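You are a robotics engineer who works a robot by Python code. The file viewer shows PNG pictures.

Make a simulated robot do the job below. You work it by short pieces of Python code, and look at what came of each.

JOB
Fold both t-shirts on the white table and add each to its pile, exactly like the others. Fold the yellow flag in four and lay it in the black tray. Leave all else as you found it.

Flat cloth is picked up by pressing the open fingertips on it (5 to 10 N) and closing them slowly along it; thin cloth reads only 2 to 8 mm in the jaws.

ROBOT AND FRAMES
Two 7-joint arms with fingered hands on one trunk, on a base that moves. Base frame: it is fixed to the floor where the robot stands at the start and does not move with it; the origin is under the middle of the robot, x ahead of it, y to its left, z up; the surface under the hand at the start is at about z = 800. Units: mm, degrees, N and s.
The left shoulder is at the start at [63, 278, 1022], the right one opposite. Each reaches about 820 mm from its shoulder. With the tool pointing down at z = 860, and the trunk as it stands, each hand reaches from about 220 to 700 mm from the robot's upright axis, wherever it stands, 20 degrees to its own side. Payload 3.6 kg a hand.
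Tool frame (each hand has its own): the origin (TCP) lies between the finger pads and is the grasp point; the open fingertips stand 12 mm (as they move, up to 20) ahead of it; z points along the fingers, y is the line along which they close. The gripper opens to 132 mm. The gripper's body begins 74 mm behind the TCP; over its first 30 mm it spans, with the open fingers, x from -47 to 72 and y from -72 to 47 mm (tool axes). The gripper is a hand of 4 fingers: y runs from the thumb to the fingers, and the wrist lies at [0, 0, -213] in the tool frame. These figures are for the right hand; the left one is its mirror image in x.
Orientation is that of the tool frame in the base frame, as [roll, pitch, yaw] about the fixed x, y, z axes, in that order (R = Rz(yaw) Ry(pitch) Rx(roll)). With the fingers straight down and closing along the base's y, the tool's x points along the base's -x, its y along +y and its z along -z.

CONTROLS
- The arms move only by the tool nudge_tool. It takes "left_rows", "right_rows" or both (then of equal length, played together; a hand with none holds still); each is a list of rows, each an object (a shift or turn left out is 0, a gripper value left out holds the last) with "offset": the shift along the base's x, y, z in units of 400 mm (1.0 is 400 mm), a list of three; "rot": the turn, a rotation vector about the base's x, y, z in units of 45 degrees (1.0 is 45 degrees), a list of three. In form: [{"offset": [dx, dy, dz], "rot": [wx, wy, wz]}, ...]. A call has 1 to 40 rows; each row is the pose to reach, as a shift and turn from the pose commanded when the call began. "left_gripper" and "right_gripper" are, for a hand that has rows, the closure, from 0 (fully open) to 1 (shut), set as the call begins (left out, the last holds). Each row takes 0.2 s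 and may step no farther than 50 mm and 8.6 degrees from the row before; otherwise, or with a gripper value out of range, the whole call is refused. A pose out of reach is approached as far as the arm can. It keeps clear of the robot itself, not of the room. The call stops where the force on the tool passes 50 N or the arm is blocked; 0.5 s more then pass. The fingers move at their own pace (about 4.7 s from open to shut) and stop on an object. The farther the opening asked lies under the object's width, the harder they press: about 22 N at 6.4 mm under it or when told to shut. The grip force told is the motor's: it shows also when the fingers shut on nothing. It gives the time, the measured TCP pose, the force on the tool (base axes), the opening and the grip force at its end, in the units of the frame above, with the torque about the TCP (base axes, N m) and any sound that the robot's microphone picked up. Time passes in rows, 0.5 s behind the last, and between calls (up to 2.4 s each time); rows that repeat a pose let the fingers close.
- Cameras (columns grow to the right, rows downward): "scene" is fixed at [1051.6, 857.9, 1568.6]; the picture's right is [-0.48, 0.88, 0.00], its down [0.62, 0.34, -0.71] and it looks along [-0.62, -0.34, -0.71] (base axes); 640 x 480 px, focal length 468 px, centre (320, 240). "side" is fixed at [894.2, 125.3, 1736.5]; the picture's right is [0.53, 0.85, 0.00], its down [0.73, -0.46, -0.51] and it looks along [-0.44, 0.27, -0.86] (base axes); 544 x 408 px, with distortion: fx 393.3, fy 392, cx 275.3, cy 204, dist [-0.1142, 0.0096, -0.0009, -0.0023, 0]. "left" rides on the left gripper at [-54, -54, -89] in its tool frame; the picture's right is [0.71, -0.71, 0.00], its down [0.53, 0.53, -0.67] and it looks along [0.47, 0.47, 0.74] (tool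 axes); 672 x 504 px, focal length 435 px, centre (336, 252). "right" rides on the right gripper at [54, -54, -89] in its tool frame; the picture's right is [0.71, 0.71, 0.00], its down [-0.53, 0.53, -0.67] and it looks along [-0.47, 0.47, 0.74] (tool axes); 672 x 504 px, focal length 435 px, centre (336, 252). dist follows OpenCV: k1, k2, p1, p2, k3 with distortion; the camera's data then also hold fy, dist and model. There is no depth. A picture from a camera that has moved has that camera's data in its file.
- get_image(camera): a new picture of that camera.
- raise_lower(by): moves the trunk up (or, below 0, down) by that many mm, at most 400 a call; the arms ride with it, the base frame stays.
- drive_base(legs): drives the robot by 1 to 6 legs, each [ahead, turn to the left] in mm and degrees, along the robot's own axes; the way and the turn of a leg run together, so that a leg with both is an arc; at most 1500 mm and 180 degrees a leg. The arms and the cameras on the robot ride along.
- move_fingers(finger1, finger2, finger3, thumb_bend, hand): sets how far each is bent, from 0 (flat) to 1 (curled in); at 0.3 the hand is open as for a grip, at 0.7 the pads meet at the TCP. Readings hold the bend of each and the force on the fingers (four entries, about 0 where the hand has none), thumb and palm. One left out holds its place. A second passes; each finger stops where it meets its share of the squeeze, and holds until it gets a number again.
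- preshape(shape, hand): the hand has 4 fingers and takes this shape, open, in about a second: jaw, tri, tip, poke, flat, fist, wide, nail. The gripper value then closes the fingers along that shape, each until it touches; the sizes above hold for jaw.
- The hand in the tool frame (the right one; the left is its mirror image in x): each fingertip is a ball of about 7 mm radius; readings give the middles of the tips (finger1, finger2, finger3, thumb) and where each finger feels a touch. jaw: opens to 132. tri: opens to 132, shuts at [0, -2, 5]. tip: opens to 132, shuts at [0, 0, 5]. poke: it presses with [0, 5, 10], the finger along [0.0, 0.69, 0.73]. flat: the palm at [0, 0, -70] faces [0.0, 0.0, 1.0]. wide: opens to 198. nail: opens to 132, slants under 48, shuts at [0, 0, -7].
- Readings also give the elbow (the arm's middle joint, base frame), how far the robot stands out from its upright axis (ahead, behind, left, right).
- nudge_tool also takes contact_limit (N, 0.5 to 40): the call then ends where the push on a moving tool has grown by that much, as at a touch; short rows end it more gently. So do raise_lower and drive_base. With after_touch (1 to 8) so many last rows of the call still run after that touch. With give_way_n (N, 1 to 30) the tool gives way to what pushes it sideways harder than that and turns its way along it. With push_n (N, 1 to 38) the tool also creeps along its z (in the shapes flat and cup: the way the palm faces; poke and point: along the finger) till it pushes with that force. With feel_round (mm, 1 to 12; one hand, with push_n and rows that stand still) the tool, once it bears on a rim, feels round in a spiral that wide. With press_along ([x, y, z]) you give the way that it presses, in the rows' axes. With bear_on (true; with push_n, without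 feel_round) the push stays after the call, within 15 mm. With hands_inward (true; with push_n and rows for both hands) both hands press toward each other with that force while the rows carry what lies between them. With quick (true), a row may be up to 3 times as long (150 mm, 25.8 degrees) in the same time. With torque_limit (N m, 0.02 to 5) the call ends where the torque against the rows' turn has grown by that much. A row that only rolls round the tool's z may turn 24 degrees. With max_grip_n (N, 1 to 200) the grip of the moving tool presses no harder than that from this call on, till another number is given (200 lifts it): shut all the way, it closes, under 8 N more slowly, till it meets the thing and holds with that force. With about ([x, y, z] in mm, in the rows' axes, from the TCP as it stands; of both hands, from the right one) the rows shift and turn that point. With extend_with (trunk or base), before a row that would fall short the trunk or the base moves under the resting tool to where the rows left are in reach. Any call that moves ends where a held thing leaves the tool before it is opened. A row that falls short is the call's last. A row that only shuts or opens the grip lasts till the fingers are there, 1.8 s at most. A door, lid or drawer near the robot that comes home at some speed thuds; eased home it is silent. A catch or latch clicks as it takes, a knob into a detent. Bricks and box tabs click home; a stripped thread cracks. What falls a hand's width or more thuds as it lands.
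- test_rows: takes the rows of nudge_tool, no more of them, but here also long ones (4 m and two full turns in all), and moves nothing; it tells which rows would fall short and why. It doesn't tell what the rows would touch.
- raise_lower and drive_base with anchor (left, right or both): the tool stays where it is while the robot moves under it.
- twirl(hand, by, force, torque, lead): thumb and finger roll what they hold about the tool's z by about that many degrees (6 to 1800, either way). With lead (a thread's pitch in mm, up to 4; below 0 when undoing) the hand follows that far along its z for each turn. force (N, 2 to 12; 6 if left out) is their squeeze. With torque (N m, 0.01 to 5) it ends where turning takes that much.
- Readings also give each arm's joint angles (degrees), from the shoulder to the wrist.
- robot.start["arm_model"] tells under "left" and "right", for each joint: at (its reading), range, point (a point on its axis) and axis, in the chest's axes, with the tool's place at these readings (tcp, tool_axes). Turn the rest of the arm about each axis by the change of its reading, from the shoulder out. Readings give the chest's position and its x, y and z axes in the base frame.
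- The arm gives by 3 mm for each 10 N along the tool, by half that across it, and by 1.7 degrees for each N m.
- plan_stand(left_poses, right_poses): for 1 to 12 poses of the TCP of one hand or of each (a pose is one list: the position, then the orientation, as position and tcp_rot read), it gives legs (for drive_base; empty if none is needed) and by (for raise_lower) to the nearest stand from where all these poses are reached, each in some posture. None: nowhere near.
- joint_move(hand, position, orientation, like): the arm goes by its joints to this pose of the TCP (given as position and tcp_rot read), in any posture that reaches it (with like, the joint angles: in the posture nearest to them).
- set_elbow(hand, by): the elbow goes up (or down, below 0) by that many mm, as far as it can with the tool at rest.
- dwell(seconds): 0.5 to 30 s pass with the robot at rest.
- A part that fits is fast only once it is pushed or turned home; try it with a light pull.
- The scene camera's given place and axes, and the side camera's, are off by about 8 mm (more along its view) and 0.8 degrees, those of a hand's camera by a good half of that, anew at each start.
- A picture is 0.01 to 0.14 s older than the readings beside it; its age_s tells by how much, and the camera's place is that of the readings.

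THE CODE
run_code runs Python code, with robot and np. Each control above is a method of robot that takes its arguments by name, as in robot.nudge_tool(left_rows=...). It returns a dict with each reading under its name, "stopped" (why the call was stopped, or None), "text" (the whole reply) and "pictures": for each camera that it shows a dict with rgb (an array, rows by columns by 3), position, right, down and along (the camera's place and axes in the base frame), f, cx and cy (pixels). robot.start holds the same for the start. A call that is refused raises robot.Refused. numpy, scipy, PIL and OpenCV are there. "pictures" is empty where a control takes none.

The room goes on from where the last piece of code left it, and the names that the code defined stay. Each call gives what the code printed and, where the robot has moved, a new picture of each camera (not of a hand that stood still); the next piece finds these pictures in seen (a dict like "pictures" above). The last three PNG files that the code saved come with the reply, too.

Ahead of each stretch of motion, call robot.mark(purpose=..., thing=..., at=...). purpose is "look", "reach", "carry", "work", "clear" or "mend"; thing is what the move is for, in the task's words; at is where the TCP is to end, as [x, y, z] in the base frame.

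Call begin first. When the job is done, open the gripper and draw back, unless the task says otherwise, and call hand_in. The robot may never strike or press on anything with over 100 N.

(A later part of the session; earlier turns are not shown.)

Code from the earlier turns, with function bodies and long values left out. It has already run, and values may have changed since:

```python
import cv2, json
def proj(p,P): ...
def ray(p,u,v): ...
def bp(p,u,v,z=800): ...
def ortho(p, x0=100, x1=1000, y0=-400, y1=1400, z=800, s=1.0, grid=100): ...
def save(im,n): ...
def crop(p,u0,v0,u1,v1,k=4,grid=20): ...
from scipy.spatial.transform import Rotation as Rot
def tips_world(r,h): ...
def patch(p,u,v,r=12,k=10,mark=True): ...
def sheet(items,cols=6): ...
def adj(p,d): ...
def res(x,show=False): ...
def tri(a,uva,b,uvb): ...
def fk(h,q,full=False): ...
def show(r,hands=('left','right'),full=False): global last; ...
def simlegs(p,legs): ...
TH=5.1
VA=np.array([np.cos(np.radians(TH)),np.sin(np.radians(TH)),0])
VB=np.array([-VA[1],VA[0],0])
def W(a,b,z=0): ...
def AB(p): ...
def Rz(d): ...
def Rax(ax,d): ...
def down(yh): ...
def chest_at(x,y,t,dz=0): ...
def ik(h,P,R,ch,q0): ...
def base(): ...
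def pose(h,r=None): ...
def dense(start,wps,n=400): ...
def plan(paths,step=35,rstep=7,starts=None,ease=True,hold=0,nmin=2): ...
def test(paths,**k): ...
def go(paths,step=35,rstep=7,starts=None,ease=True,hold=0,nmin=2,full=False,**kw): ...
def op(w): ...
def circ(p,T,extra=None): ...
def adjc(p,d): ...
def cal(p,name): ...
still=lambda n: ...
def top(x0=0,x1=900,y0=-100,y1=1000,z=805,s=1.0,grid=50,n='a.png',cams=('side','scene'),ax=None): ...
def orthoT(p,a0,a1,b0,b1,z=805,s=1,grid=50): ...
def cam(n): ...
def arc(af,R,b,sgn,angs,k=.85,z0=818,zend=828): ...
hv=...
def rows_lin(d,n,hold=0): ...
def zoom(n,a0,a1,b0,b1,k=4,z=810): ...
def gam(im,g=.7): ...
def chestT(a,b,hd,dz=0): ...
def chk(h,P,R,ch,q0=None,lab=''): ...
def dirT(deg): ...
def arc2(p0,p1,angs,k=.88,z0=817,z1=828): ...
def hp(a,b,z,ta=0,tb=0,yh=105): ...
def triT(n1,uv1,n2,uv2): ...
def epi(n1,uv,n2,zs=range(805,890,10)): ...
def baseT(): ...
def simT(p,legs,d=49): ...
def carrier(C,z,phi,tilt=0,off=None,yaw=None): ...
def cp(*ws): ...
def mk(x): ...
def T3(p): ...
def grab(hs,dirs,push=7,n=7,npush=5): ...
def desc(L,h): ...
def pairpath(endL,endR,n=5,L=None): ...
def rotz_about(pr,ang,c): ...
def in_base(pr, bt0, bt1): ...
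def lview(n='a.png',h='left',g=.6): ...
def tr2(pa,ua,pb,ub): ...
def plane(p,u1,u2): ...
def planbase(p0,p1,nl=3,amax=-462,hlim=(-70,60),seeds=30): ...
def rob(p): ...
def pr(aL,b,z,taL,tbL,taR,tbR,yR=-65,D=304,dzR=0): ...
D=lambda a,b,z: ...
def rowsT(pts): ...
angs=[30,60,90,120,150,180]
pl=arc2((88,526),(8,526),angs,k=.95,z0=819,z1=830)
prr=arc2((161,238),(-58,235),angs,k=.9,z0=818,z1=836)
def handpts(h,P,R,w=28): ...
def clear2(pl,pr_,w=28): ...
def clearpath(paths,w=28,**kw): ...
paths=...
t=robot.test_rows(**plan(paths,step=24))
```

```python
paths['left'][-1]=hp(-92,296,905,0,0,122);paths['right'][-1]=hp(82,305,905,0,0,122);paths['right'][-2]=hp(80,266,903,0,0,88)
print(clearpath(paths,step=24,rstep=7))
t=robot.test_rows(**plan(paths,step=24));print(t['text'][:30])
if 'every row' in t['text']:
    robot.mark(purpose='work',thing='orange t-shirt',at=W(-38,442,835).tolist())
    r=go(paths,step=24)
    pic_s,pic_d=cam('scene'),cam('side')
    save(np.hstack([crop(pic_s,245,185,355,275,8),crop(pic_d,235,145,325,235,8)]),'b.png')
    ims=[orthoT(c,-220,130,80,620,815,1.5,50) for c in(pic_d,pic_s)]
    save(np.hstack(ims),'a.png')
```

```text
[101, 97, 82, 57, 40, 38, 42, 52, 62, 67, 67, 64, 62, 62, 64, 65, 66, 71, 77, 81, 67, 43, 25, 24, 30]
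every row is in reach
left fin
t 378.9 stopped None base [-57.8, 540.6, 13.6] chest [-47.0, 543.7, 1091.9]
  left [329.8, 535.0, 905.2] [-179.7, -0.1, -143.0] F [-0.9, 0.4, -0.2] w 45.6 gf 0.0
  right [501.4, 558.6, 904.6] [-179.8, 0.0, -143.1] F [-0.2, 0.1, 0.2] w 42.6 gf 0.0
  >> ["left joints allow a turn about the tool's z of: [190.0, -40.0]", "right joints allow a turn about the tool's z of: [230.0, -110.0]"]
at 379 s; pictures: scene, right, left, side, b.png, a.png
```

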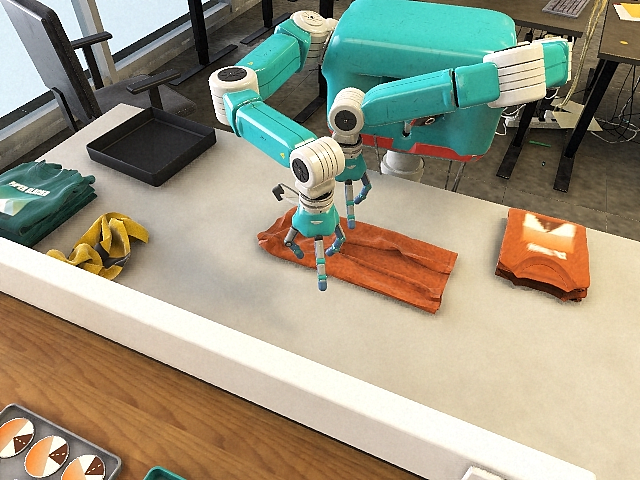

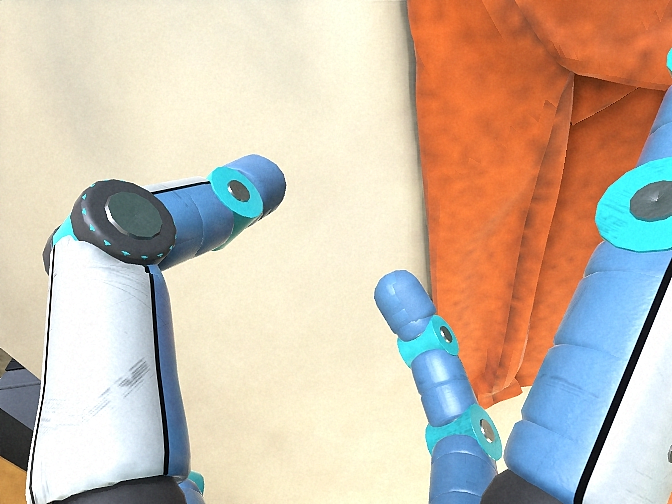

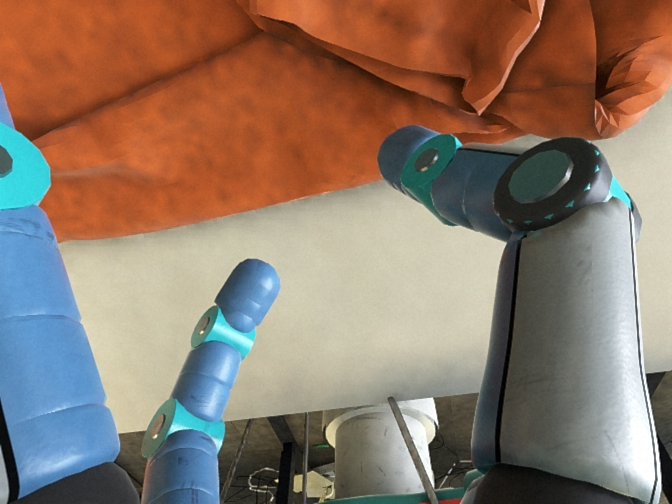

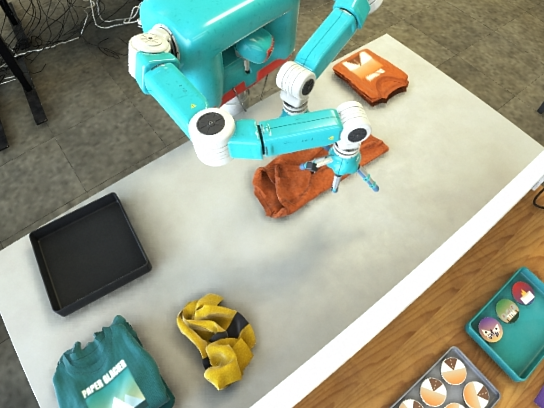

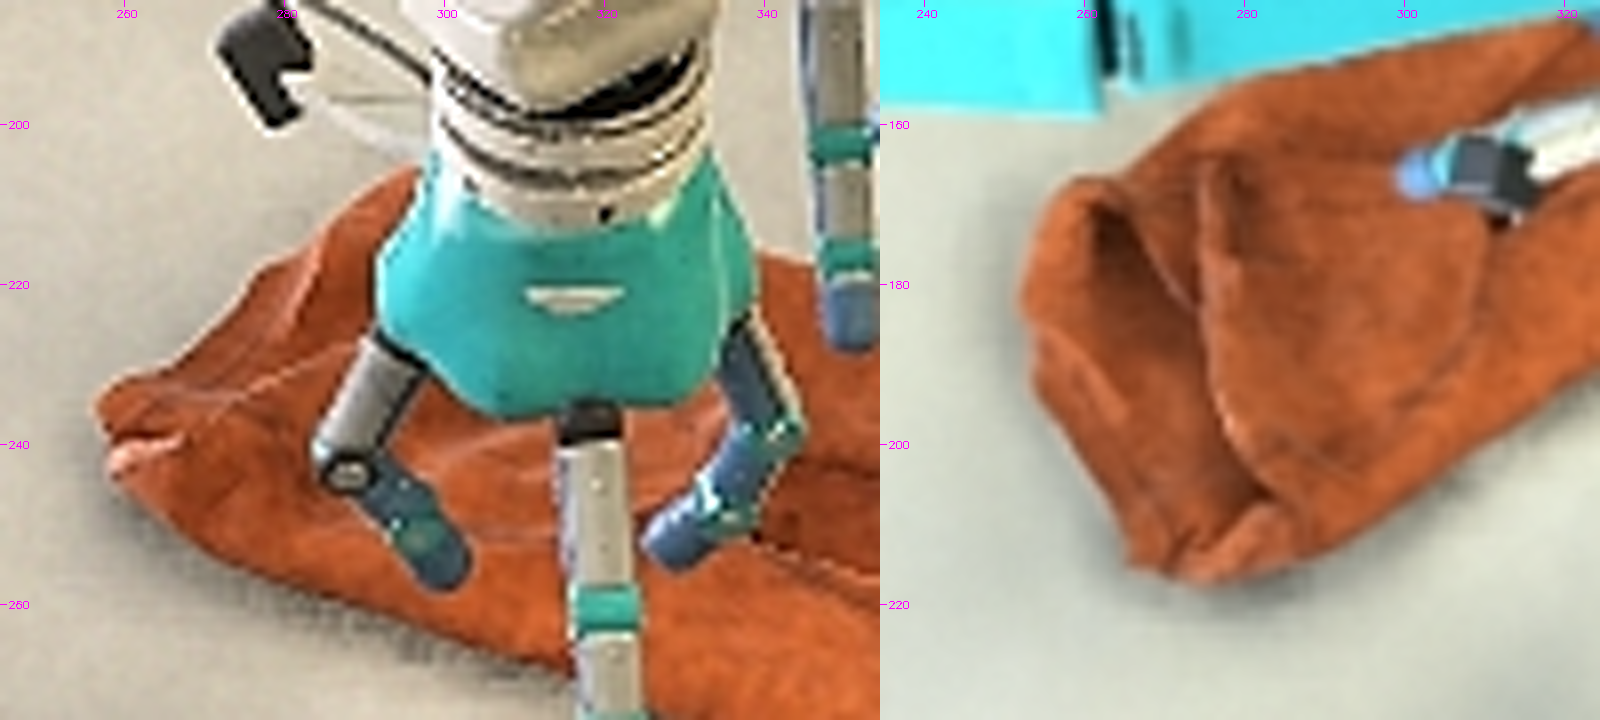

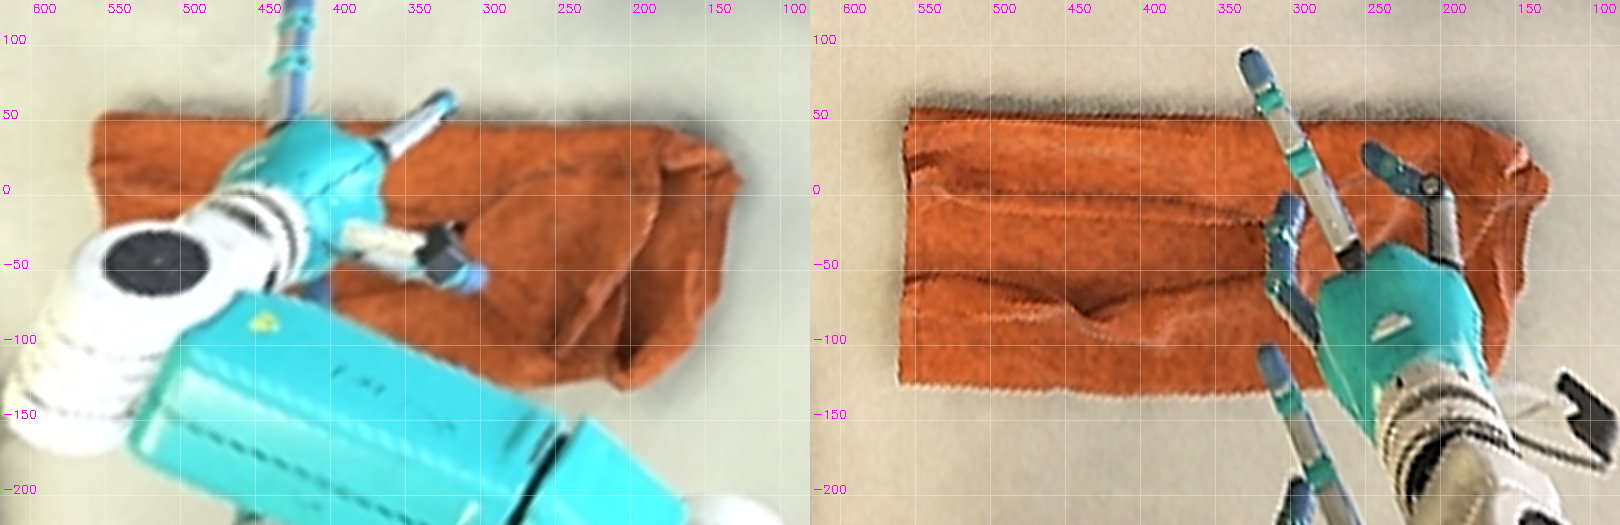

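```python
picL0,picR0=cam('left'),cam('right')
robot.mark(purpose='reach',thing='orange t-shirt',at=W(-110,178,905).tolist())
r=show(robot.drive_base(legs=[[0,-21]]));print(baseT(),[T3(pose(h)[0]) for h in('left','right')])
picL1,picR1=cam('left'),cam('right')
save(np.hstack([cv2.resize(picL1['rgb'],None,fx=1.3,fy=1.3),cv2.resize(picR1['rgb'],None,fx=1.3,fy=1.3)]),'a.png')
ims=[orthoT(c,-170,90,100,300,z,2.6,20) for c,z in((picL1,820),(picR1,820),(cam('side'),820))]
save(np.hstack(ims),'b.png')
```

```text
t 380.9 stopped None base [-57.5, 556.5, -7.5] chest [-48.3, 558.2, 1091.7]
  left [300.5, 415.7, 905.5] [-179.7, 0.1, -164.0] F [-0.6, 0.6, 0.2] w 45.6 gf 0.1
  right [470.2, 376.7, 905.1] [-179.8, 0.0, -164.0] F [-0.2, -0.1, -0.1] w 42.6 gf 0.1
[-475.1  352.1  -12.6] [array([-131. ,  180.1,  905.5]), array([ 34.5, 126.1, 905.1])]
at 381 s; pictures: scene, right, left, side, a.png, b.png
```

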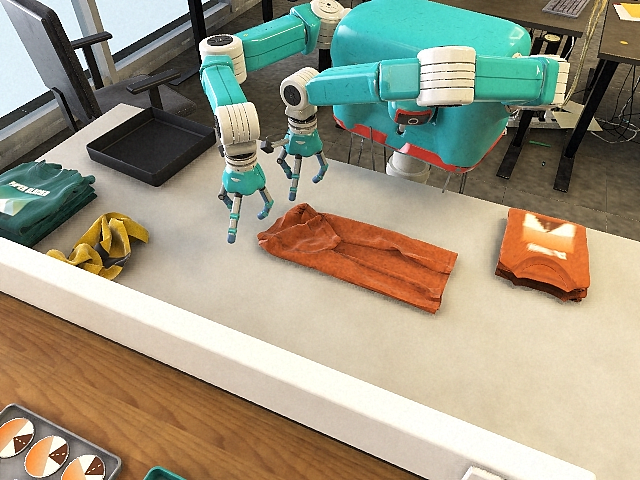

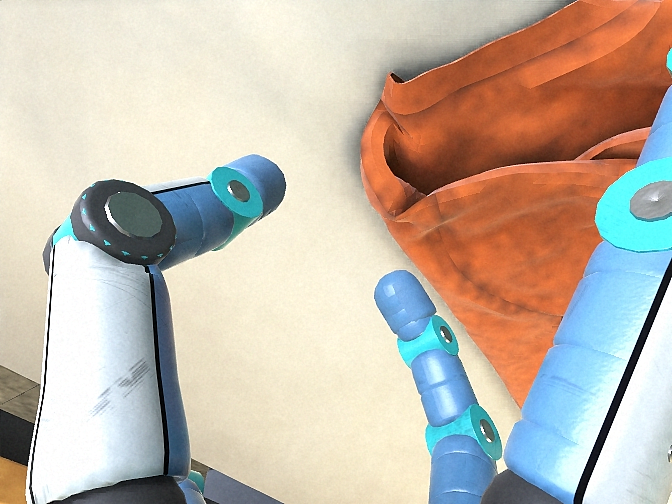

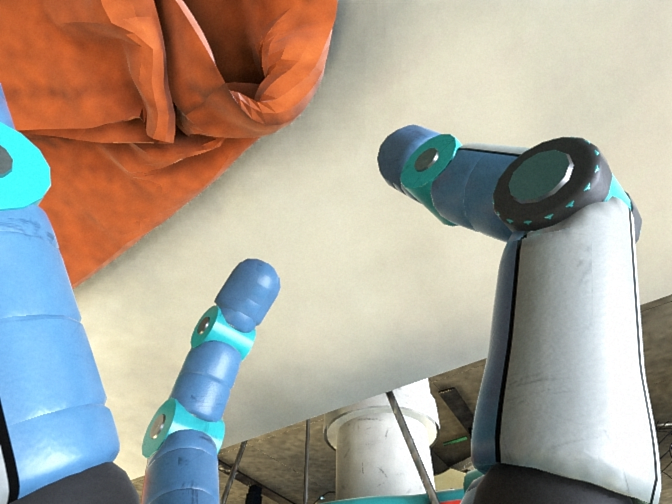

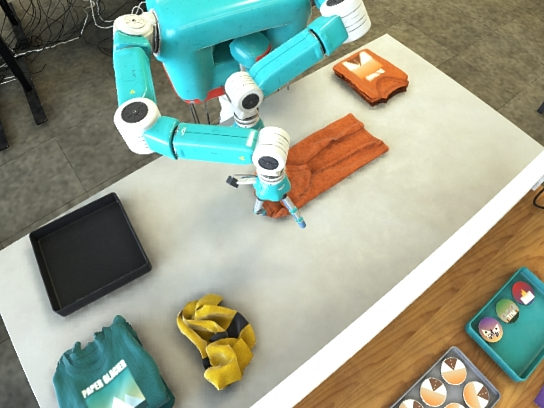

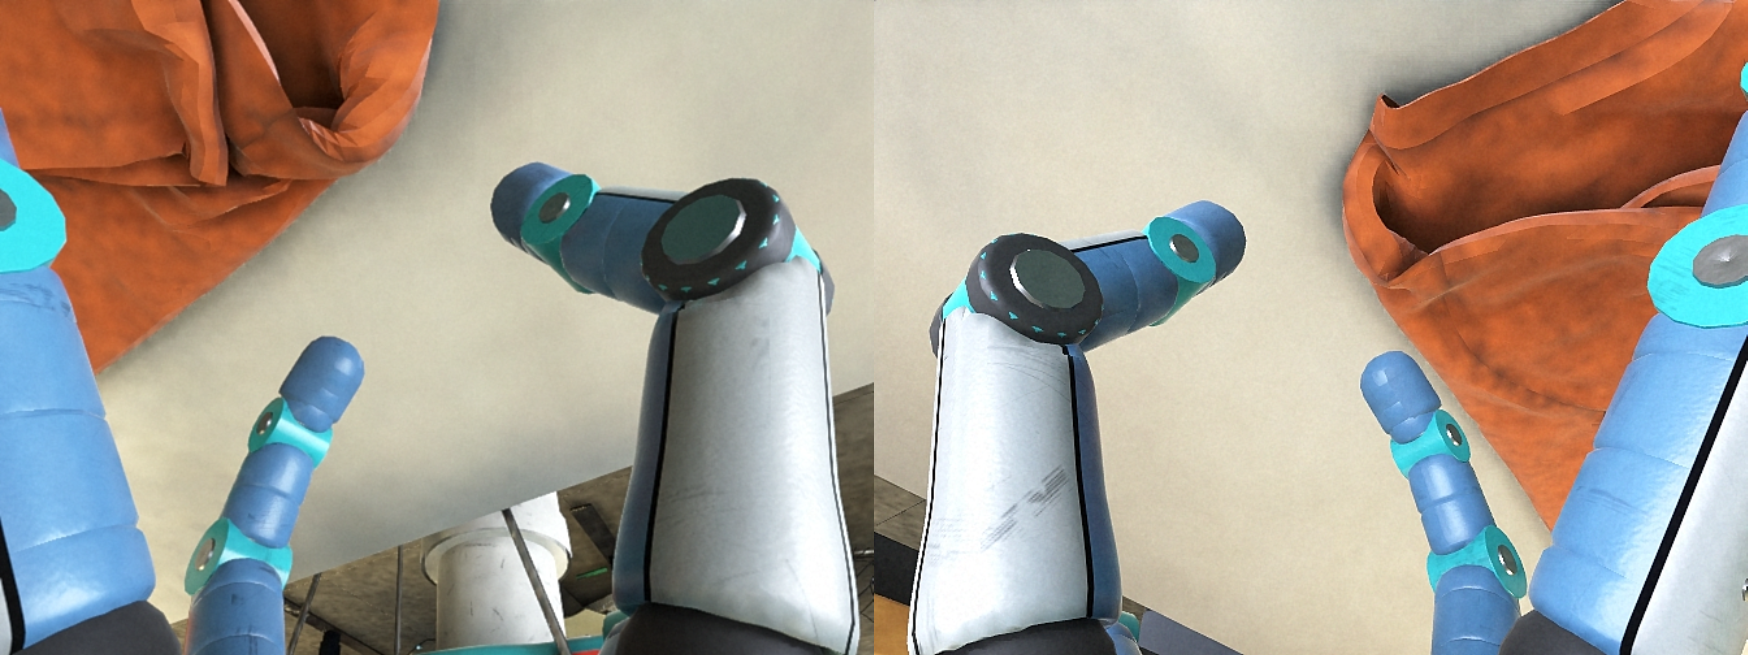

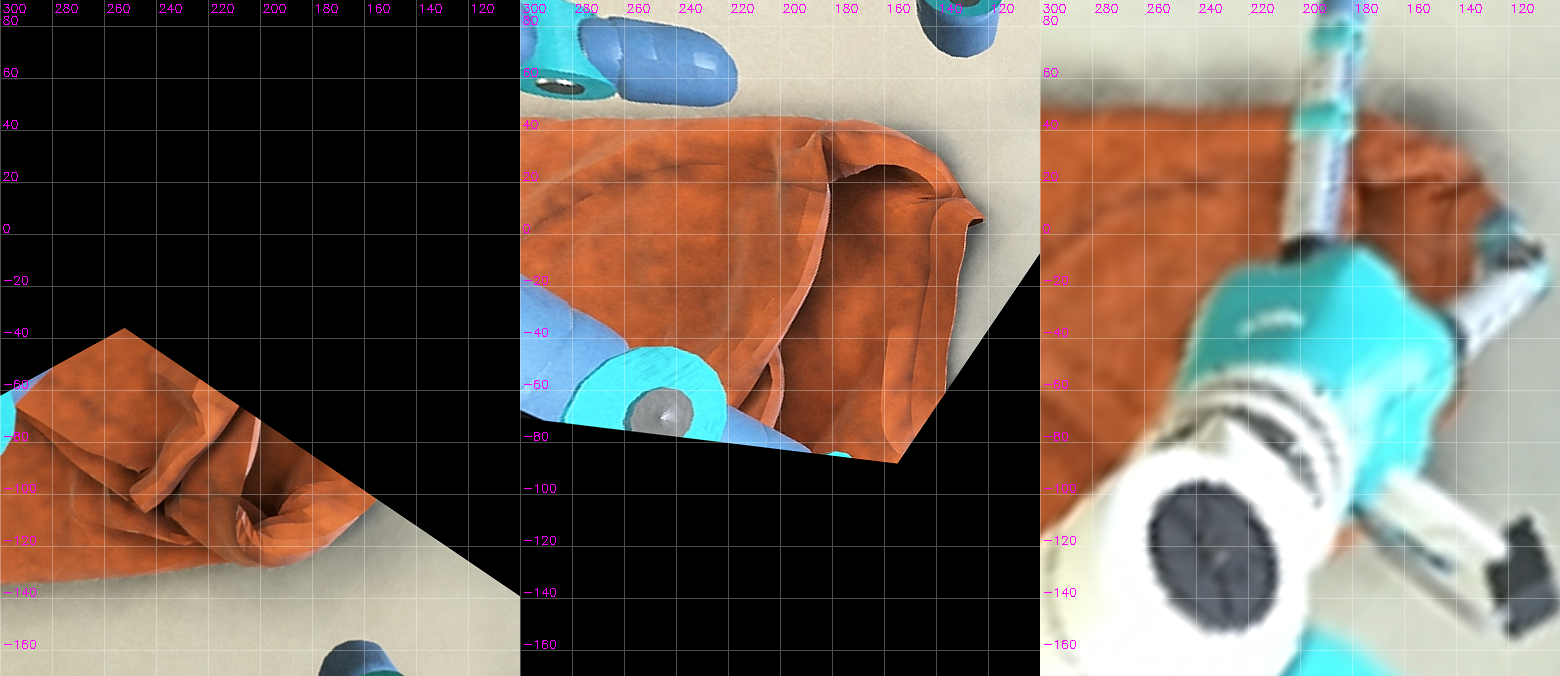

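```python
print(tr2(picL0,(598,100),picL1,(232,92)), triT('right',(397,215),'scene',(263,240)),triT('right',(390,75),'scene',(257,235)))
def hq(a,b,z,yh,th,roll=0):
    # th>0: wrist back along -y(tool heading); roll>0: wrist toward +a side
    v=dirT(yh);u=dirT(yh-90)
    return (W(a,b,z),Rax(v,roll)@Rax(u,th)@down(TH+yh))
for yh in(100,106,112,118,124):
    print(yh,[[clear2(hq(-106,181,828,yh,th,-ro),hq(26,164,828,yh,th,ro),w) for th,w in((20,35),(20,8),(-25,8),(-25,28))] for ro in(0,3,6)])
p=hq(0,0,0,110,20,5);print(p[1][:,2]@VA,p[1][:,2]@VB)
```

```text
(array([-102.,  200.,  841.]), np.float64(1.5)) (array([ 34.5, 164.9, 839.9]), np.float64(10.7)) (array([  6.6, 125.9, 810.8]), np.float64(0.6))
100 [[-6, -6, -6, -6], [-2, -2, 0, 0], [2, 2, 7, 7]]
106 [[-9, -9, -2, -2], [-4, -4, 9, 6], [1, 1, 11, 8]]
112 [[-16, -16, -10, -10], [-12, -12, 2, 1], [-7, -7, 12, 3]]
118 [[-14, -14, -16, -16], [-13, -13, -4, -4], [-9, -9, 8, 5]]
124 [[-11, -11, -20, -20], [-6, -6, -9, -9], [-6, -6, 2, 2]]
-0.1939382360232154 0.29338248906765857
at 381 s; pictures: none, as the robot has not moved
```

```python
print('green',clear2(hp(-175,460,821,0,0,105),hp(-20,445,821,0,0,105),28),clear2(hp(-174,-14,824,0,0,118),hp(-25,14,824,0,0,118),30))
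def hq2(a,b,z,yh,th,roll=0,flip=False):
    P,R=hq(a,b,z,yh,th,roll)
    return (P,R@Rax([0,0,1],180)) if flip else (P,R)
res=[]
for fl in(0,1):
  for fr in(0,1):
    for yl in range(60,131,10):
      for yr in range(60,131,10):
        c=min(clear2(hq2(-107,181,828,yl,th,-3,fl),hq2(27,164,828,yr,th,3,fr),w) for th,w in((20,35),(20,8),(0,8),(-25,8),(-25,28)))
        res.append((c,fl,fr,yl,yr))
res.sort(reverse=True)
for k in((0,0),(0,1),(1,0),(1,1)): print(k,[(c,yl,yr) for c,fl,fr,yl,yr in res if (fl,fr)==k][:9])
```

```text
green 16 8
(0, 0) [(6, 100, 110), (4, 90, 110), (3, 90, 120), (3, 60, 70), (2, 80, 110), (0, 80, 120), (-1, 100, 100), (-1, 60, 80), (-2, 60, 90)]
(0, 1) [(11, 70, 60), (10, 90, 110), (10, 70, 70), (10, 60, 70), (9, 90, 100), (9, 80, 60), (8, 100, 90), (8, 60, 60), (7, 100, 100)]
(1, 0) [(15, 130, 130), (13, 100, 100), (12, 120, 80), (11, 110, 90), (10, 90, 110), (10, 70, 70), (10, 60, 70), (9, 100, 90), (9, 90, 100)]
(1, 1) [(15, 130, 130), (13, 100, 100), (12, 120, 80), (11, 110, 90), (11, 70, 60), (10, 90, 110), (10, 70, 70), (10, 60, 70), (9, 100, 90)]
at 381 s; pictures: none, as the robot has not moved
```

```python
paths={'left':[hq(-112,180,866,100,16,-4),hq(-107,181,833,100,20,-4)],'right':[hq(29,158,866,109,16,4),hq(27,163,833,110,20,4)]}
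print(clearpath(paths,w=35,step=18,rstep=5))
t=robot.test_rows(**plan(paths,step=18,rstep=5));print(t['text'][:700])
if 'every row' in t['text']:
    robot.mark(purpose='reach',thing='orange t-shirt',at=W(27,163,828).tolist())
    r=go(paths,step=18,rstep=5,left_gripper=op(56),right_gripper=op(56),full=True)
    print([T3(t).round() for t in tips_world(last,'left')],[T3(t).round() for t in tips_world(last,'right')])
    hv('b.png',z=820)
```

```text
[26, 19, 15, 12, 9, 8, 7]
left hand would fall short: row 4, 5, 6, 7 (row 4: the arm would meet the robot's body; short by 12.0 mm and 4.0 degrees; no clear posture reaches the last pose from here; it does with the base 100.0 mm ahead and 0.0 to the left and the trunk moved by -300.0; it does with the tool turned by [-14.0, -4.0, -1.0] degrees about the base axes; with extend_with the robot looks for a place from which the rows are in reach)
left fingertips at the last pose, as now bent (base frame): [[414.0, 441.0, 845.0], [316.0, 447.0, 838.0], [232.0, 390.0, 835.0], [332.0, 394.0, 818.0]]
right fingertips at the last pose, as now bent (base frame): [[374.0, 369.0, 849.0], [448.0, 438.0, 838.0], [548.0, 451.0, 836.
at 381 s; pictures: scene, side
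```

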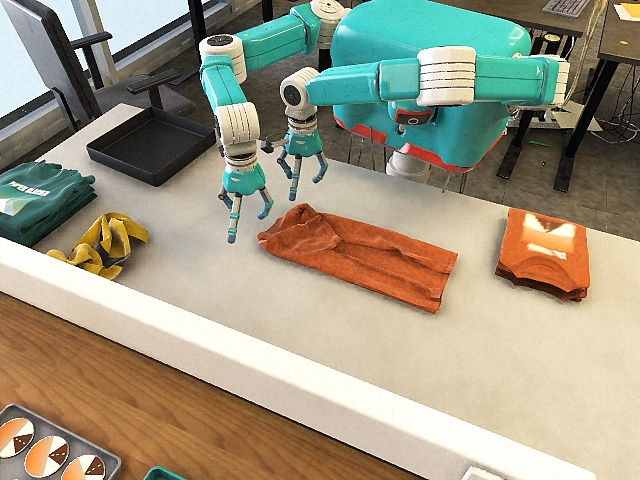

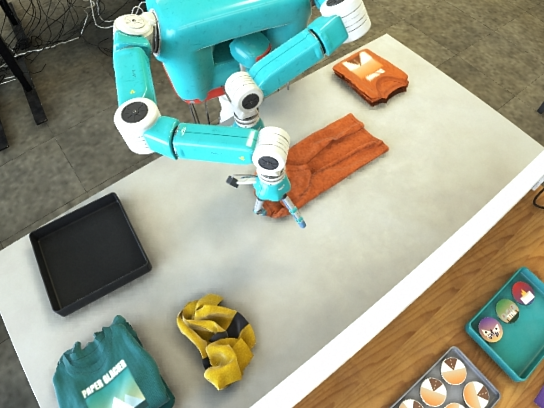

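```python
robot.mark(purpose='reach',thing='orange t-shirt',at=W(27,163,828).tolist())
r=show(robot.drive_base(legs=[[0,-16]],anchor='both'));print(baseT(),[T3(pose(h)[0]) for h in('left','right')])
print(clearpath(paths,w=35,step=18,rstep=5))
t=robot.test_rows(**plan(paths,step=18,rstep=5));print(t['text'][:500])
if 'every row' in t['text']:
    r=go(paths,step=18,rstep=5,left_gripper=op(56),right_gripper=op(56),full=True)
    print([T3(t).round() for t in tips_world(last,'left')],[T3(t).round() for t in tips_world(last,'right')])
    hv('b.png',z=820)
```

```text
t 383.9 stopped None base [-56.5, 573.3, -21.7] chest [-45.5, 569.8, 1091.7]
  left [298.0, 415.3, 905.7] [-179.7, 0.2, -164.2] F [-1.4, 0.7, 0.8] w 45.6 gf 0.1
  right [467.5, 375.7, 904.7] [-179.9, -0.3, -164.3] F [0.0, 0.0, 0.0] w 42.6 gf 0.1
[-472.6  368.8  -26.8] [array([-133.5,  179.9,  905.7]), array([ 31.8, 125.4, 904.7])]
[27, 19, 15, 12, 9, 8, 7]
left hand would fall short: row 3, 4 (row 3: the arm would meet the other arm; short by 10.0 mm and 4.0 degrees; another posture of the arm reaches the last pose; with extend_with the robot looks for a place from which the rows are in reach)
right hand would fall short: row 3, 4, 5, 6, 7 (row 3: the arm would meet the robot's body; short by 6.0 mm and 2.0 degrees; the last pose is in reach with the trunk moved by -150.0 mm; with extend_with the robot looks for a place from which the rows are in
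at 384 s; pictures: scene, side
```

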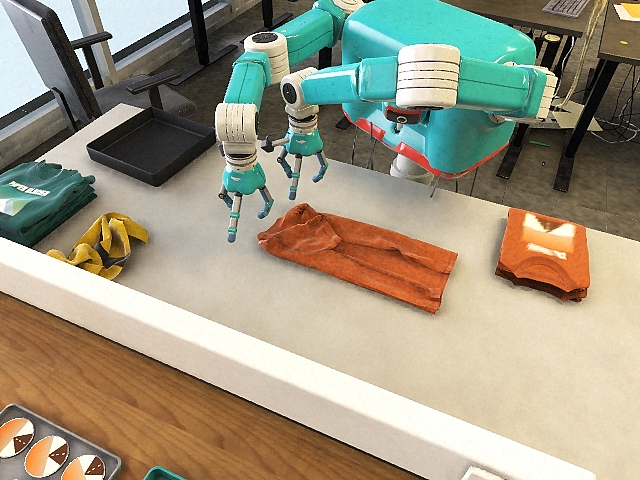

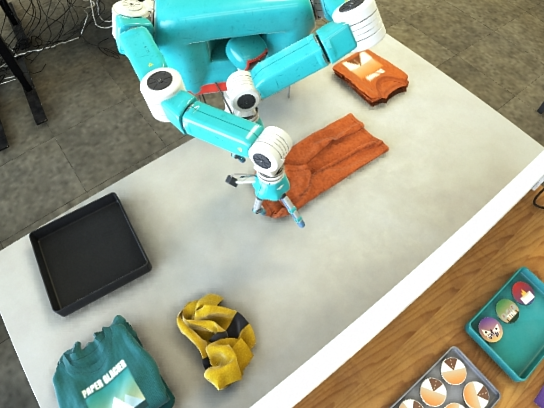

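```python
def tst(paths,**kw):
    t=robot.test_rows(**plan(paths,**kw))['text'];return 'OK' if 'every row' in t else ' | '.join(l[:150] for l in t.split('\n') if 'short' in l)
for thl,thr in [(0,0),(6,6),(10,10),(8,16),(10,20),(14,14),(14,22),(5,15)]:
    for yl,yr in[(100,110),(104,104)]:
        zl=821+.55*thl;zr=821+.55*thr
        p={'left':[hq(-114,180,866,yl,thl*.8,-3),hq(-107,181,zl,yl,thl,-4)],'right':[hq(30,156,866,yr,thr*.8,3),hq(27,163,zr,yr,thr,4)]}
        print(thl,thr,yl,yr,min(clearpath(p,w=33,step=18,rstep=5)),tst(p,step=18,rstep=5))
```

```text
0 0 100 110 7 right hand would fall short: row 4, 5, 6, 7 (row 4: the arm would meet the other arm; short by 5.0 mm and 1.0 degrees; the last pose is in reach with 
0 0 104 104 9 right hand would fall short: row 4, 5, 6, 7 (row 4: the arm would meet the other arm; short by 5.0 mm and 0.0 degrees; the last pose is in reach with 
6 6 100 110 8 left hand would fall short: row 3, 4 (row 3: the arm would meet the other arm; short by 5.0 mm and 1.0 degrees; another posture of the arm reaches the | right hand would fall short: row 4, 7 (row 4: the arm would meet the other arm; short by 8.0 mm and 1.0 degrees; the last pose is in reach with the tr
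6 6 104 104 8 left hand would fall short: row 4 (row 4: the arm would meet the other arm; short by 9.0 mm and 1.0 degrees; another posture of the arm reaches the la | right hand would fall short: row 4 (row 4: the arm would meet the other arm; short by 8.0 mm and 1.0 degrees; the last pose is in reach with the trunk
10 10 100 110 9 left hand would fall short: row 3, 4 (row 3: the arm would meet the other arm; short by 15.0 mm and 3.0 degrees; another posture of the arm reaches th | right hand would fall short: row 3, 4, 5, 6 (row 3: the arm would meet the robot's body; short by 9.0 mm and 2.0 degrees; the last pose is in reach wi
10 10 104 104 7 left hand would fall short: row 3, 4 (row 3: the arm would meet the other arm; short by 12.0 mm and 3.0 degrees; another posture of the arm reaches th | right hand would fall short: row 3, 4, 6 (row 3: the arm would meet the other arm; short by 9.0 mm and 2.0 degrees; the last pose is in reach with the
8 16 100 110 10 left hand would fall short: row 4 (row 4: the arm would meet the other arm; short by 9.0 mm and 1.0 degrees; another posture of the arm reaches the la | right hand would fall short: row 4, 5, 6, 7 (row 4: the arm would meet the robot's body; short by 8.0 mm and 3.0 degrees; the last pose is in reach wi
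8 16 104 104 5 left hand would fall short: row 4, 5 (row 4: the arm would meet the other arm; short by 8.0 mm and 1.0 degrees; another posture of the arm reaches the | right hand would fall short: row 4, 5, 6, 7 (row 4: the arm would meet the robot's body; short by 13.0 mm and 3.0 degrees; the last pose is in reach w
10 20 100 110 9 left hand would fall short: row 4 (row 4: the arm would meet the other arm; short by 9.0 mm and 1.0 degrees; another posture of the arm reaches the la | right hand would fall short: row 4, 5, 6, 7 (row 4: the arm is stretched; short by 11.0 mm and 4.0 degrees; the last pose is in reach with the trunk m
10 20 104 104 3 left hand would fall short: row 4, 5 (row 4: the arm would meet the other arm; short by 8.0 mm and 1.0 degrees; another posture of the arm reaches the | right hand would fall short: row 4, 5, 6, 7 (row 4: the arm would meet the robot's body; short by 12.0 mm and 4.0 degrees; the last pose is in reach w
14 14 100 110 9 left hand would fall short: row 3, 4 (row 3: the arm would meet the other arm; short by 7.0 mm and 2.0 degrees; another posture of the arm reaches the | right hand would fall short: row 3, 4, 5, 6, 7 (row 3: the arm would meet the other arm; short by 7.0 mm and 2.0 degrees; the last pose is in reach wi
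14 14 104 104 4 left hand would fall short: row 3, 4 (row 3: the arm would meet the other arm; short by 15.0 mm and 4.0 degrees; another posture of the arm reaches th | right hand would fall short: row 3, 4, 5, 6 (row 3: the arm would meet the other arm; short by 8.0 mm and 2.0 degrees; the last pose is in reach with 
14 22 100 110 7 left hand would fall short: row 4, 5 (row 4: the arm would meet the other arm; short by 11.0 mm and 3.0 degrees; another posture of the arm reaches th | right hand would fall short: row 4, 5, 6, 7, 8 (row 4: the arm would meet the robot's body; short by 8.0 mm and 3.0 degrees; the last pose is in reach
14 22 104 104 1 left hand would fall short: row 4 (row 4: the arm would meet the other arm; short by 8.0 mm and 2.0 degrees; another posture of the arm reaches the la | right hand would fall short: row 4, 5, 6, 7 (row 4: the arm would meet the robot's body; short by 7.0 mm and 3.0 degrees; the last pose is in reach wi
5 15 100 110 10 right hand would fall short: row 4, 5, 6, 7 (row 4: the arm would meet the robot's body; short by 14.0 mm and 4.0 degrees; the last pose is in reach w
5 15 104 104 7 right hand would fall short: row 4, 5, 6, 7 (row 4: the arm would meet the robot's body; short by 7.0 mm and 2.0 degrees; the last pose is in reach wi
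at 384 s; pictures: scene, side
```

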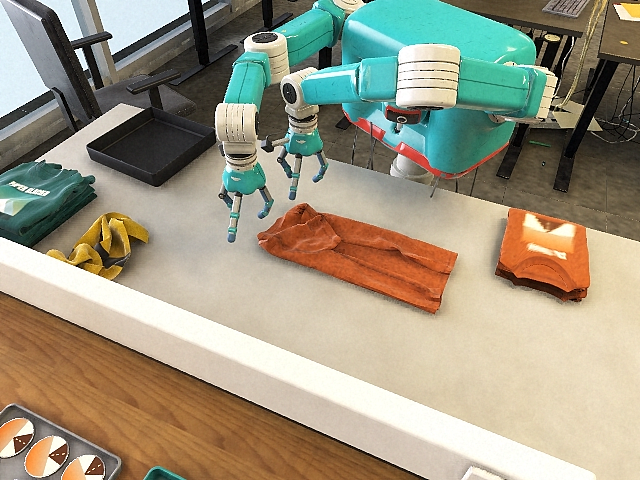

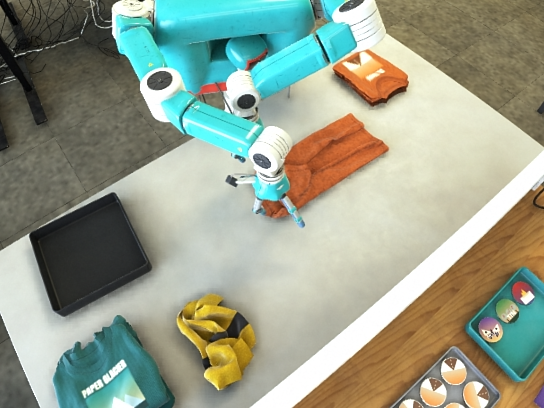

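```python
def t1(pl,pr_):
    st={'left':pose('left'),'right':pose('right')};rows={}
    rows=plan({'left':[pl],'right':[pr_]},step=30,rstep=7)
    t=robot.test_rows(**rows)['text']
    if 'every row' in t: return 'OK'
    import re
    return ';'.join(l[0]+':'+re.search(r'\(row \d+: ([^;]*); short by ([\d.]+)',l).group(1)[-14:]+re.search(r'short by ([\d.]+)',l).group(1) for l in t.split('\n') if 'short by' in l)
for sep in(150,142,134,126):
    print(sep,[t1(hq(-150,190,880,yl,0,-ro),hq(-150+sep,172,880,yr,0,ro)) for yl,yr,ro in((100,110,4),(104,104,4),(90,90,4),(115,115,4),(100,110,8),(75,75,4))])
```

```text
150 ['OK', 'OK', 'OK', 'OK', 'OK', 'OK']
142 ['OK', 'OK', 'OK', 'OK', 'OK', 'OK']
134 ['OK', 'OK', 'OK', 'OK', 'OK', 'OK']
126 ['OK', 'OK', 'OK', 'OK', 'OK', 'OK']
at 384 s; pictures: scene, side
```

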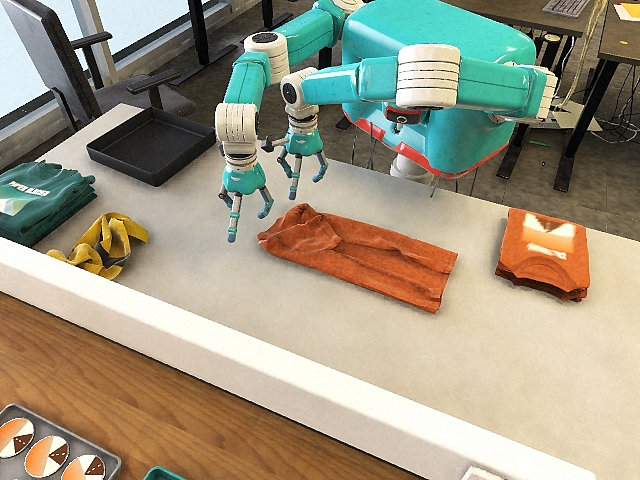

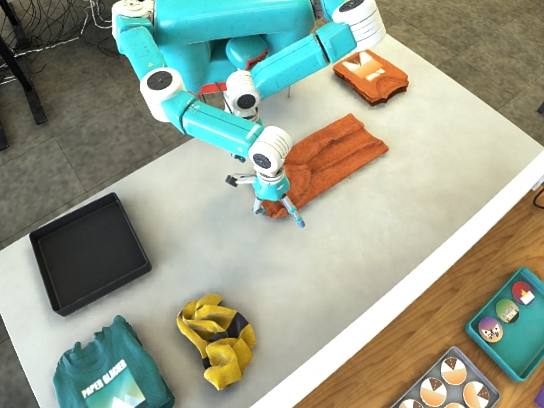

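```python
B0=baseT()
for dh in(4,7,10,13):
    B1=simT(B0,[[0,dh]]);out=[]
    for thl,thr in[(0,0),(8,8),(8,16),(14,14),(14,22),(20,20)]:
        out.append(t1(in_base(hq(-107,181,821+.3*thl,100,thl,-4),B1,B0),in_base(hq(27,163,821+.3*thr,110,thr,3),B1,B0)))
    print(B1.round(),out)
```

```text
[-474.  366.  -23.] ['OK', 'OK', 'OK', 'l: the other arm6.0', 'l: the other arm4.0;r: the other arm9.0', 'l: the other arm19.0;r: the other arm9.0']
[-475.  363.  -20.] ['OK', 'OK', 'OK', 'OK', 'OK', "l:e robot's body8.0"]
[-476.  361.  -17.] ['OK', 'OK', 'OK', 'OK', 'OK', "l:e robot's body11.0"]
[-476.  358.  -14.] ['OK', 'OK', 'OK', "l:e robot's body11.0", "l:e robot's body11.0", "l:e robot's body9.0"]
at 384 s; pictures: scene, side
```

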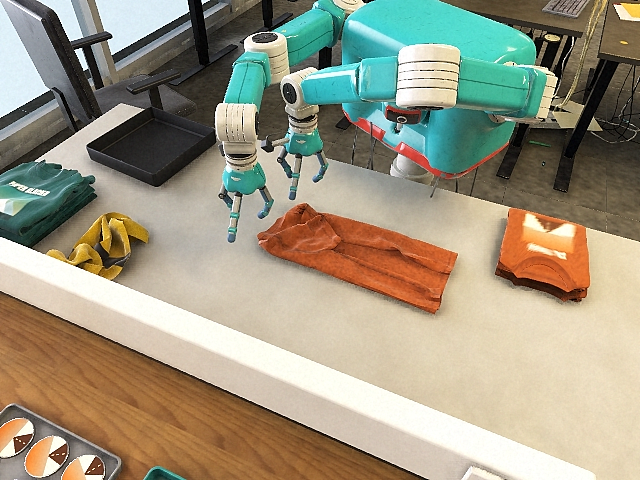

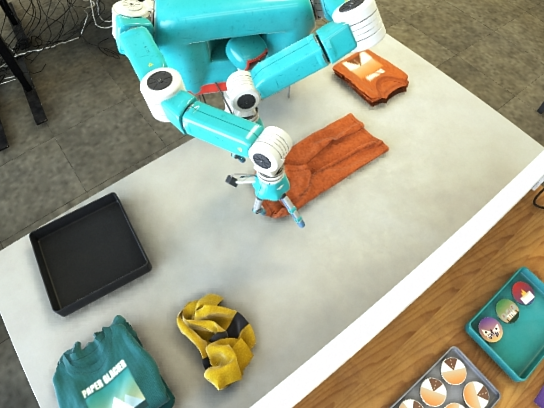

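```python
robot.mark(purpose='mend',thing='orange t-shirt',at=W(27,163,828).tolist())
r=show(robot.drive_base(legs=[[0,8]]));print(baseT(),[T3(pose(h)[0]) for h in('left','right')])
paths={'left':[hq(-109,184,872,101,11,-4),hq(-107,181,831,100,14,-4)],'right':[hq(32,164,872,109,15,3),hq(27,163,833,110,19,4)]}
print(clearpath(paths,w=35,step=18,rstep=5));s=tst(paths,step=18,rstep=5);print(s)
if s=='OK':
    robot.mark(purpose='reach',thing='orange t-shirt',at=W(27,163,828).tolist())
    r=go(paths,step=18,rstep=5,left_gripper=op(56),right_gripper=op(56),full=True)
    print([T3(t).round() for t in tips_world(last,'left')],[T3(t).round() for t in tips_world(last,'right')])
    hv('b.png',z=820)
```

```text
t 385.1 stopped None base [-59.2, 566.3, -13.7] chest [-46.8, 564.4, 1091.7]
  left [314.9, 460.7, 906.3] [-179.7, 0.2, -156.1] F [-1.2, 0.6, 0.6] w 45.6 gf 0.0
  right [488.6, 445.2, 905.4] [-179.8, -0.2, -156.2] F [-0.2, 0.1, 0.0] w 42.6 gf 0.0
[-475.9  362.   -18.8] [array([-112.7,  223.6,  906.3]), array([ 59. , 192.7, 905.4])]
[27, 20, 15, 13, 11, 9, 8]
OK
t 386.9 stopped None base [-59.2, 566.3, -13.7] chest [-46.6, 564.5, 1092.6]
  left [325.1, 418.4, 830.6] [166.0, 3.9, -164.9] F [-0.2, 0.4, 0.9] w 56.7 gf 0.0
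    tips [[-92.8, -0.2, -6.3], [0.5, 35.3, 4.4], [95.4, 0.2, -10.1], [0.5, -34.7, 5.1]] bend [0.08, 0.53, 0.05, 0.53] ff [0.1, 0.1, 0.1, 0.1, 0.1, 0.0] 
    q [104.5, 2.9, -97.8, 65.9, -71.4, 82.7, 18.0] elbow [308.1, 636.9, 1137.1]
  right [460.0, 412.9, 832.1] [160.8, -4.0, -155.0] F [0.2, 0.4, 0.0] w 56.4 gf 0.0
    tips [[96.1, 0.1, -9.3], [0.3, 35.2, 4.8], [-95.8, 0.2, -10.8], [0.9, -35.0, 5.0]] bend [0.05, 0.53, 0.05, 0.53] ff [0.1, 0.1, 0.1, 0.0, 0.0, 0.0] 
    q [82.3, 12.9, -61.8, 39.7, 93.0, -91.5, -87.4] elbow [232.0, 250.2, 1052.1]
  >> ["left joints allow a turn about the tool's z of: [190.0, -10.0]", "right joints allow a turn about the tool's z of: [260.0, -80.0]"]
[array([-15., 195., 843.]), array([-113.,  215.,  835.]), array([-200.,  162.,  834.]), array([-100.,  149.,  817.])] [array([-61., 128., 848.]), array([ 16., 196., 839.]), array([119., 193., 836.]), array([ 36., 133., 816.])]
at 387 s; pictures: scene, right, left, side, b.png
```

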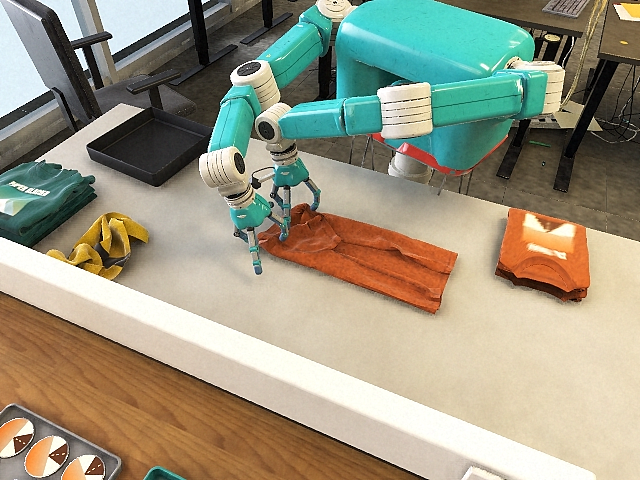

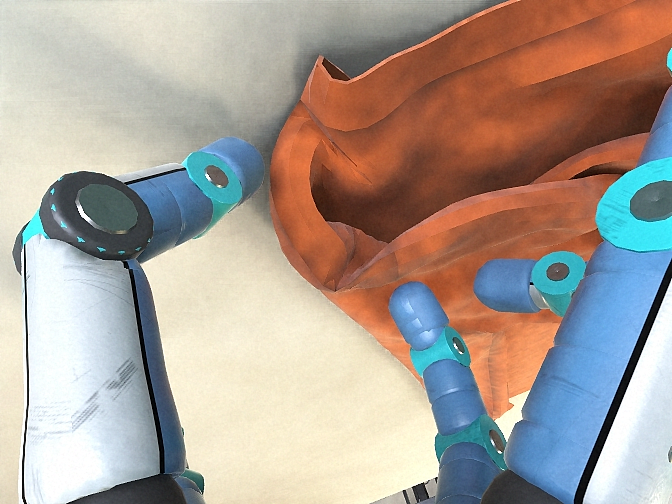

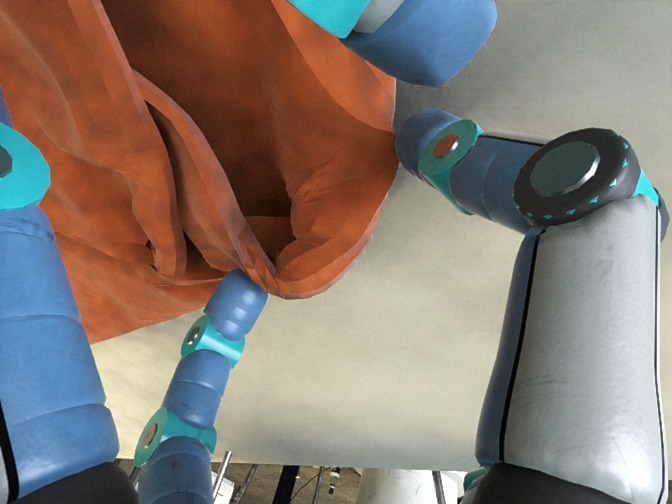

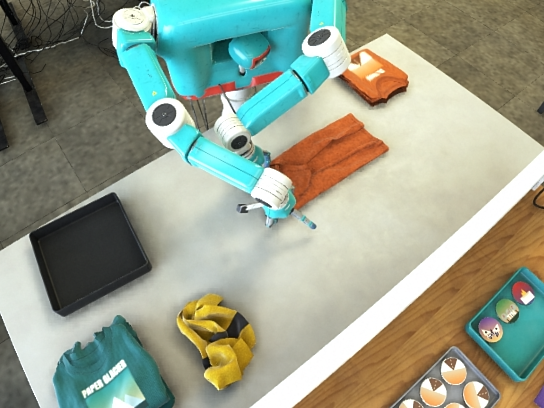

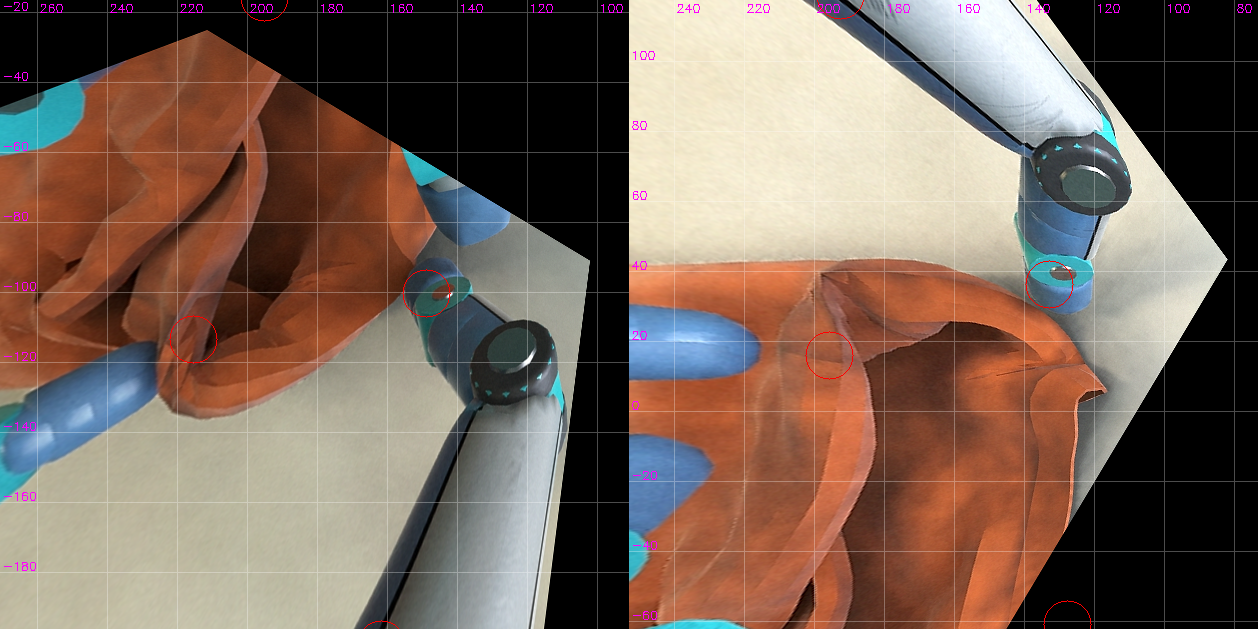

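```python
r=show(robot.nudge_tool(left_rows=still(5),right_rows=still(5),push_n=5))
print([T3(pose(h)[0]) for h in('left','right')])
dL=dirT(100)*14+np.array([0,0,-3.]);dR=dirT(118)*17+np.array([0,0,-5.5])
r=show(robot.nudge_tool(left_rows=rows_lin(dL,9,3),right_rows=rows_lin(dR,9,3),left_gripper=1,right_gripper=1),full=True)
print([T3(pose(h)[0]) for h in('left','right')])
hv('b.png',z=818)
```

```text
t 388.2 stopped None base [-59.2, 566.3, -13.7] chest [-46.9, 564.4, 1092.7]
  left [324.6, 420.0, 826.5] [166.0, 3.9, -164.9] F [0.0, 0.6, 1.2] w 56.7 gf 0.1
  right [457.9, 415.1, 824.7] [161.1, -4.0, -155.0] F [-0.2, -1.2, 3.9] w 56.4 gf 0.1
[array([-106.6,  182.2,  826.5]), array([ 25.7, 165.5, 824.7])]
t 391.1 stopped None base [-59.2, 566.3, -13.7] chest [-46.6, 564.4, 1092.6]
  left [321.3, 433.5, 823.3] [165.9, 3.9, -164.9] F [0.0, 0.9, 3.1] w 0.0 gf 21.6
    tips [[-90.4, -0.3, -4.1], [-0.6, 9.8, 7.2], [91.4, 0.3, -5.0], [0.2, -4.5, 5.8]] bend [0.12, 0.67, 0.11, 0.7] ff [0.0, 0.1, 0.0, 0.1, 0.0, 0.0] 
    q [104.0, 5.5, -98.7, 71.3, -72.3, 80.9, 20.4] elbow [317.1, 648.8, 1139.0]
  right [448.5, 429.0, 817.9] [160.9, -4.1, -155.0] F [0.1, -0.4, 1.0] w 0.0 gf 22.4
    tips [[92.4, 0.0, -5.4], [0.4, 10.5, 9.1], [-91.9, 0.3, -5.7], [-0.5, -3.1, 6.2]] bend [0.1, 0.65, 0.11, 0.7] ff [0.1, 0.0, 0.1, 0.0, 0.1, 0.1] 
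    q [80.1, 12.9, -62.1, 44.7, 91.9, -89.9, -83.5] elbow [228.8, 246.9, 1040.0]
[array([-108.7,  195.9,  823.3]), array([ 17.6, 180.2, 817.9])]
at 391 s; pictures: scene, right, left, side, b.png
```

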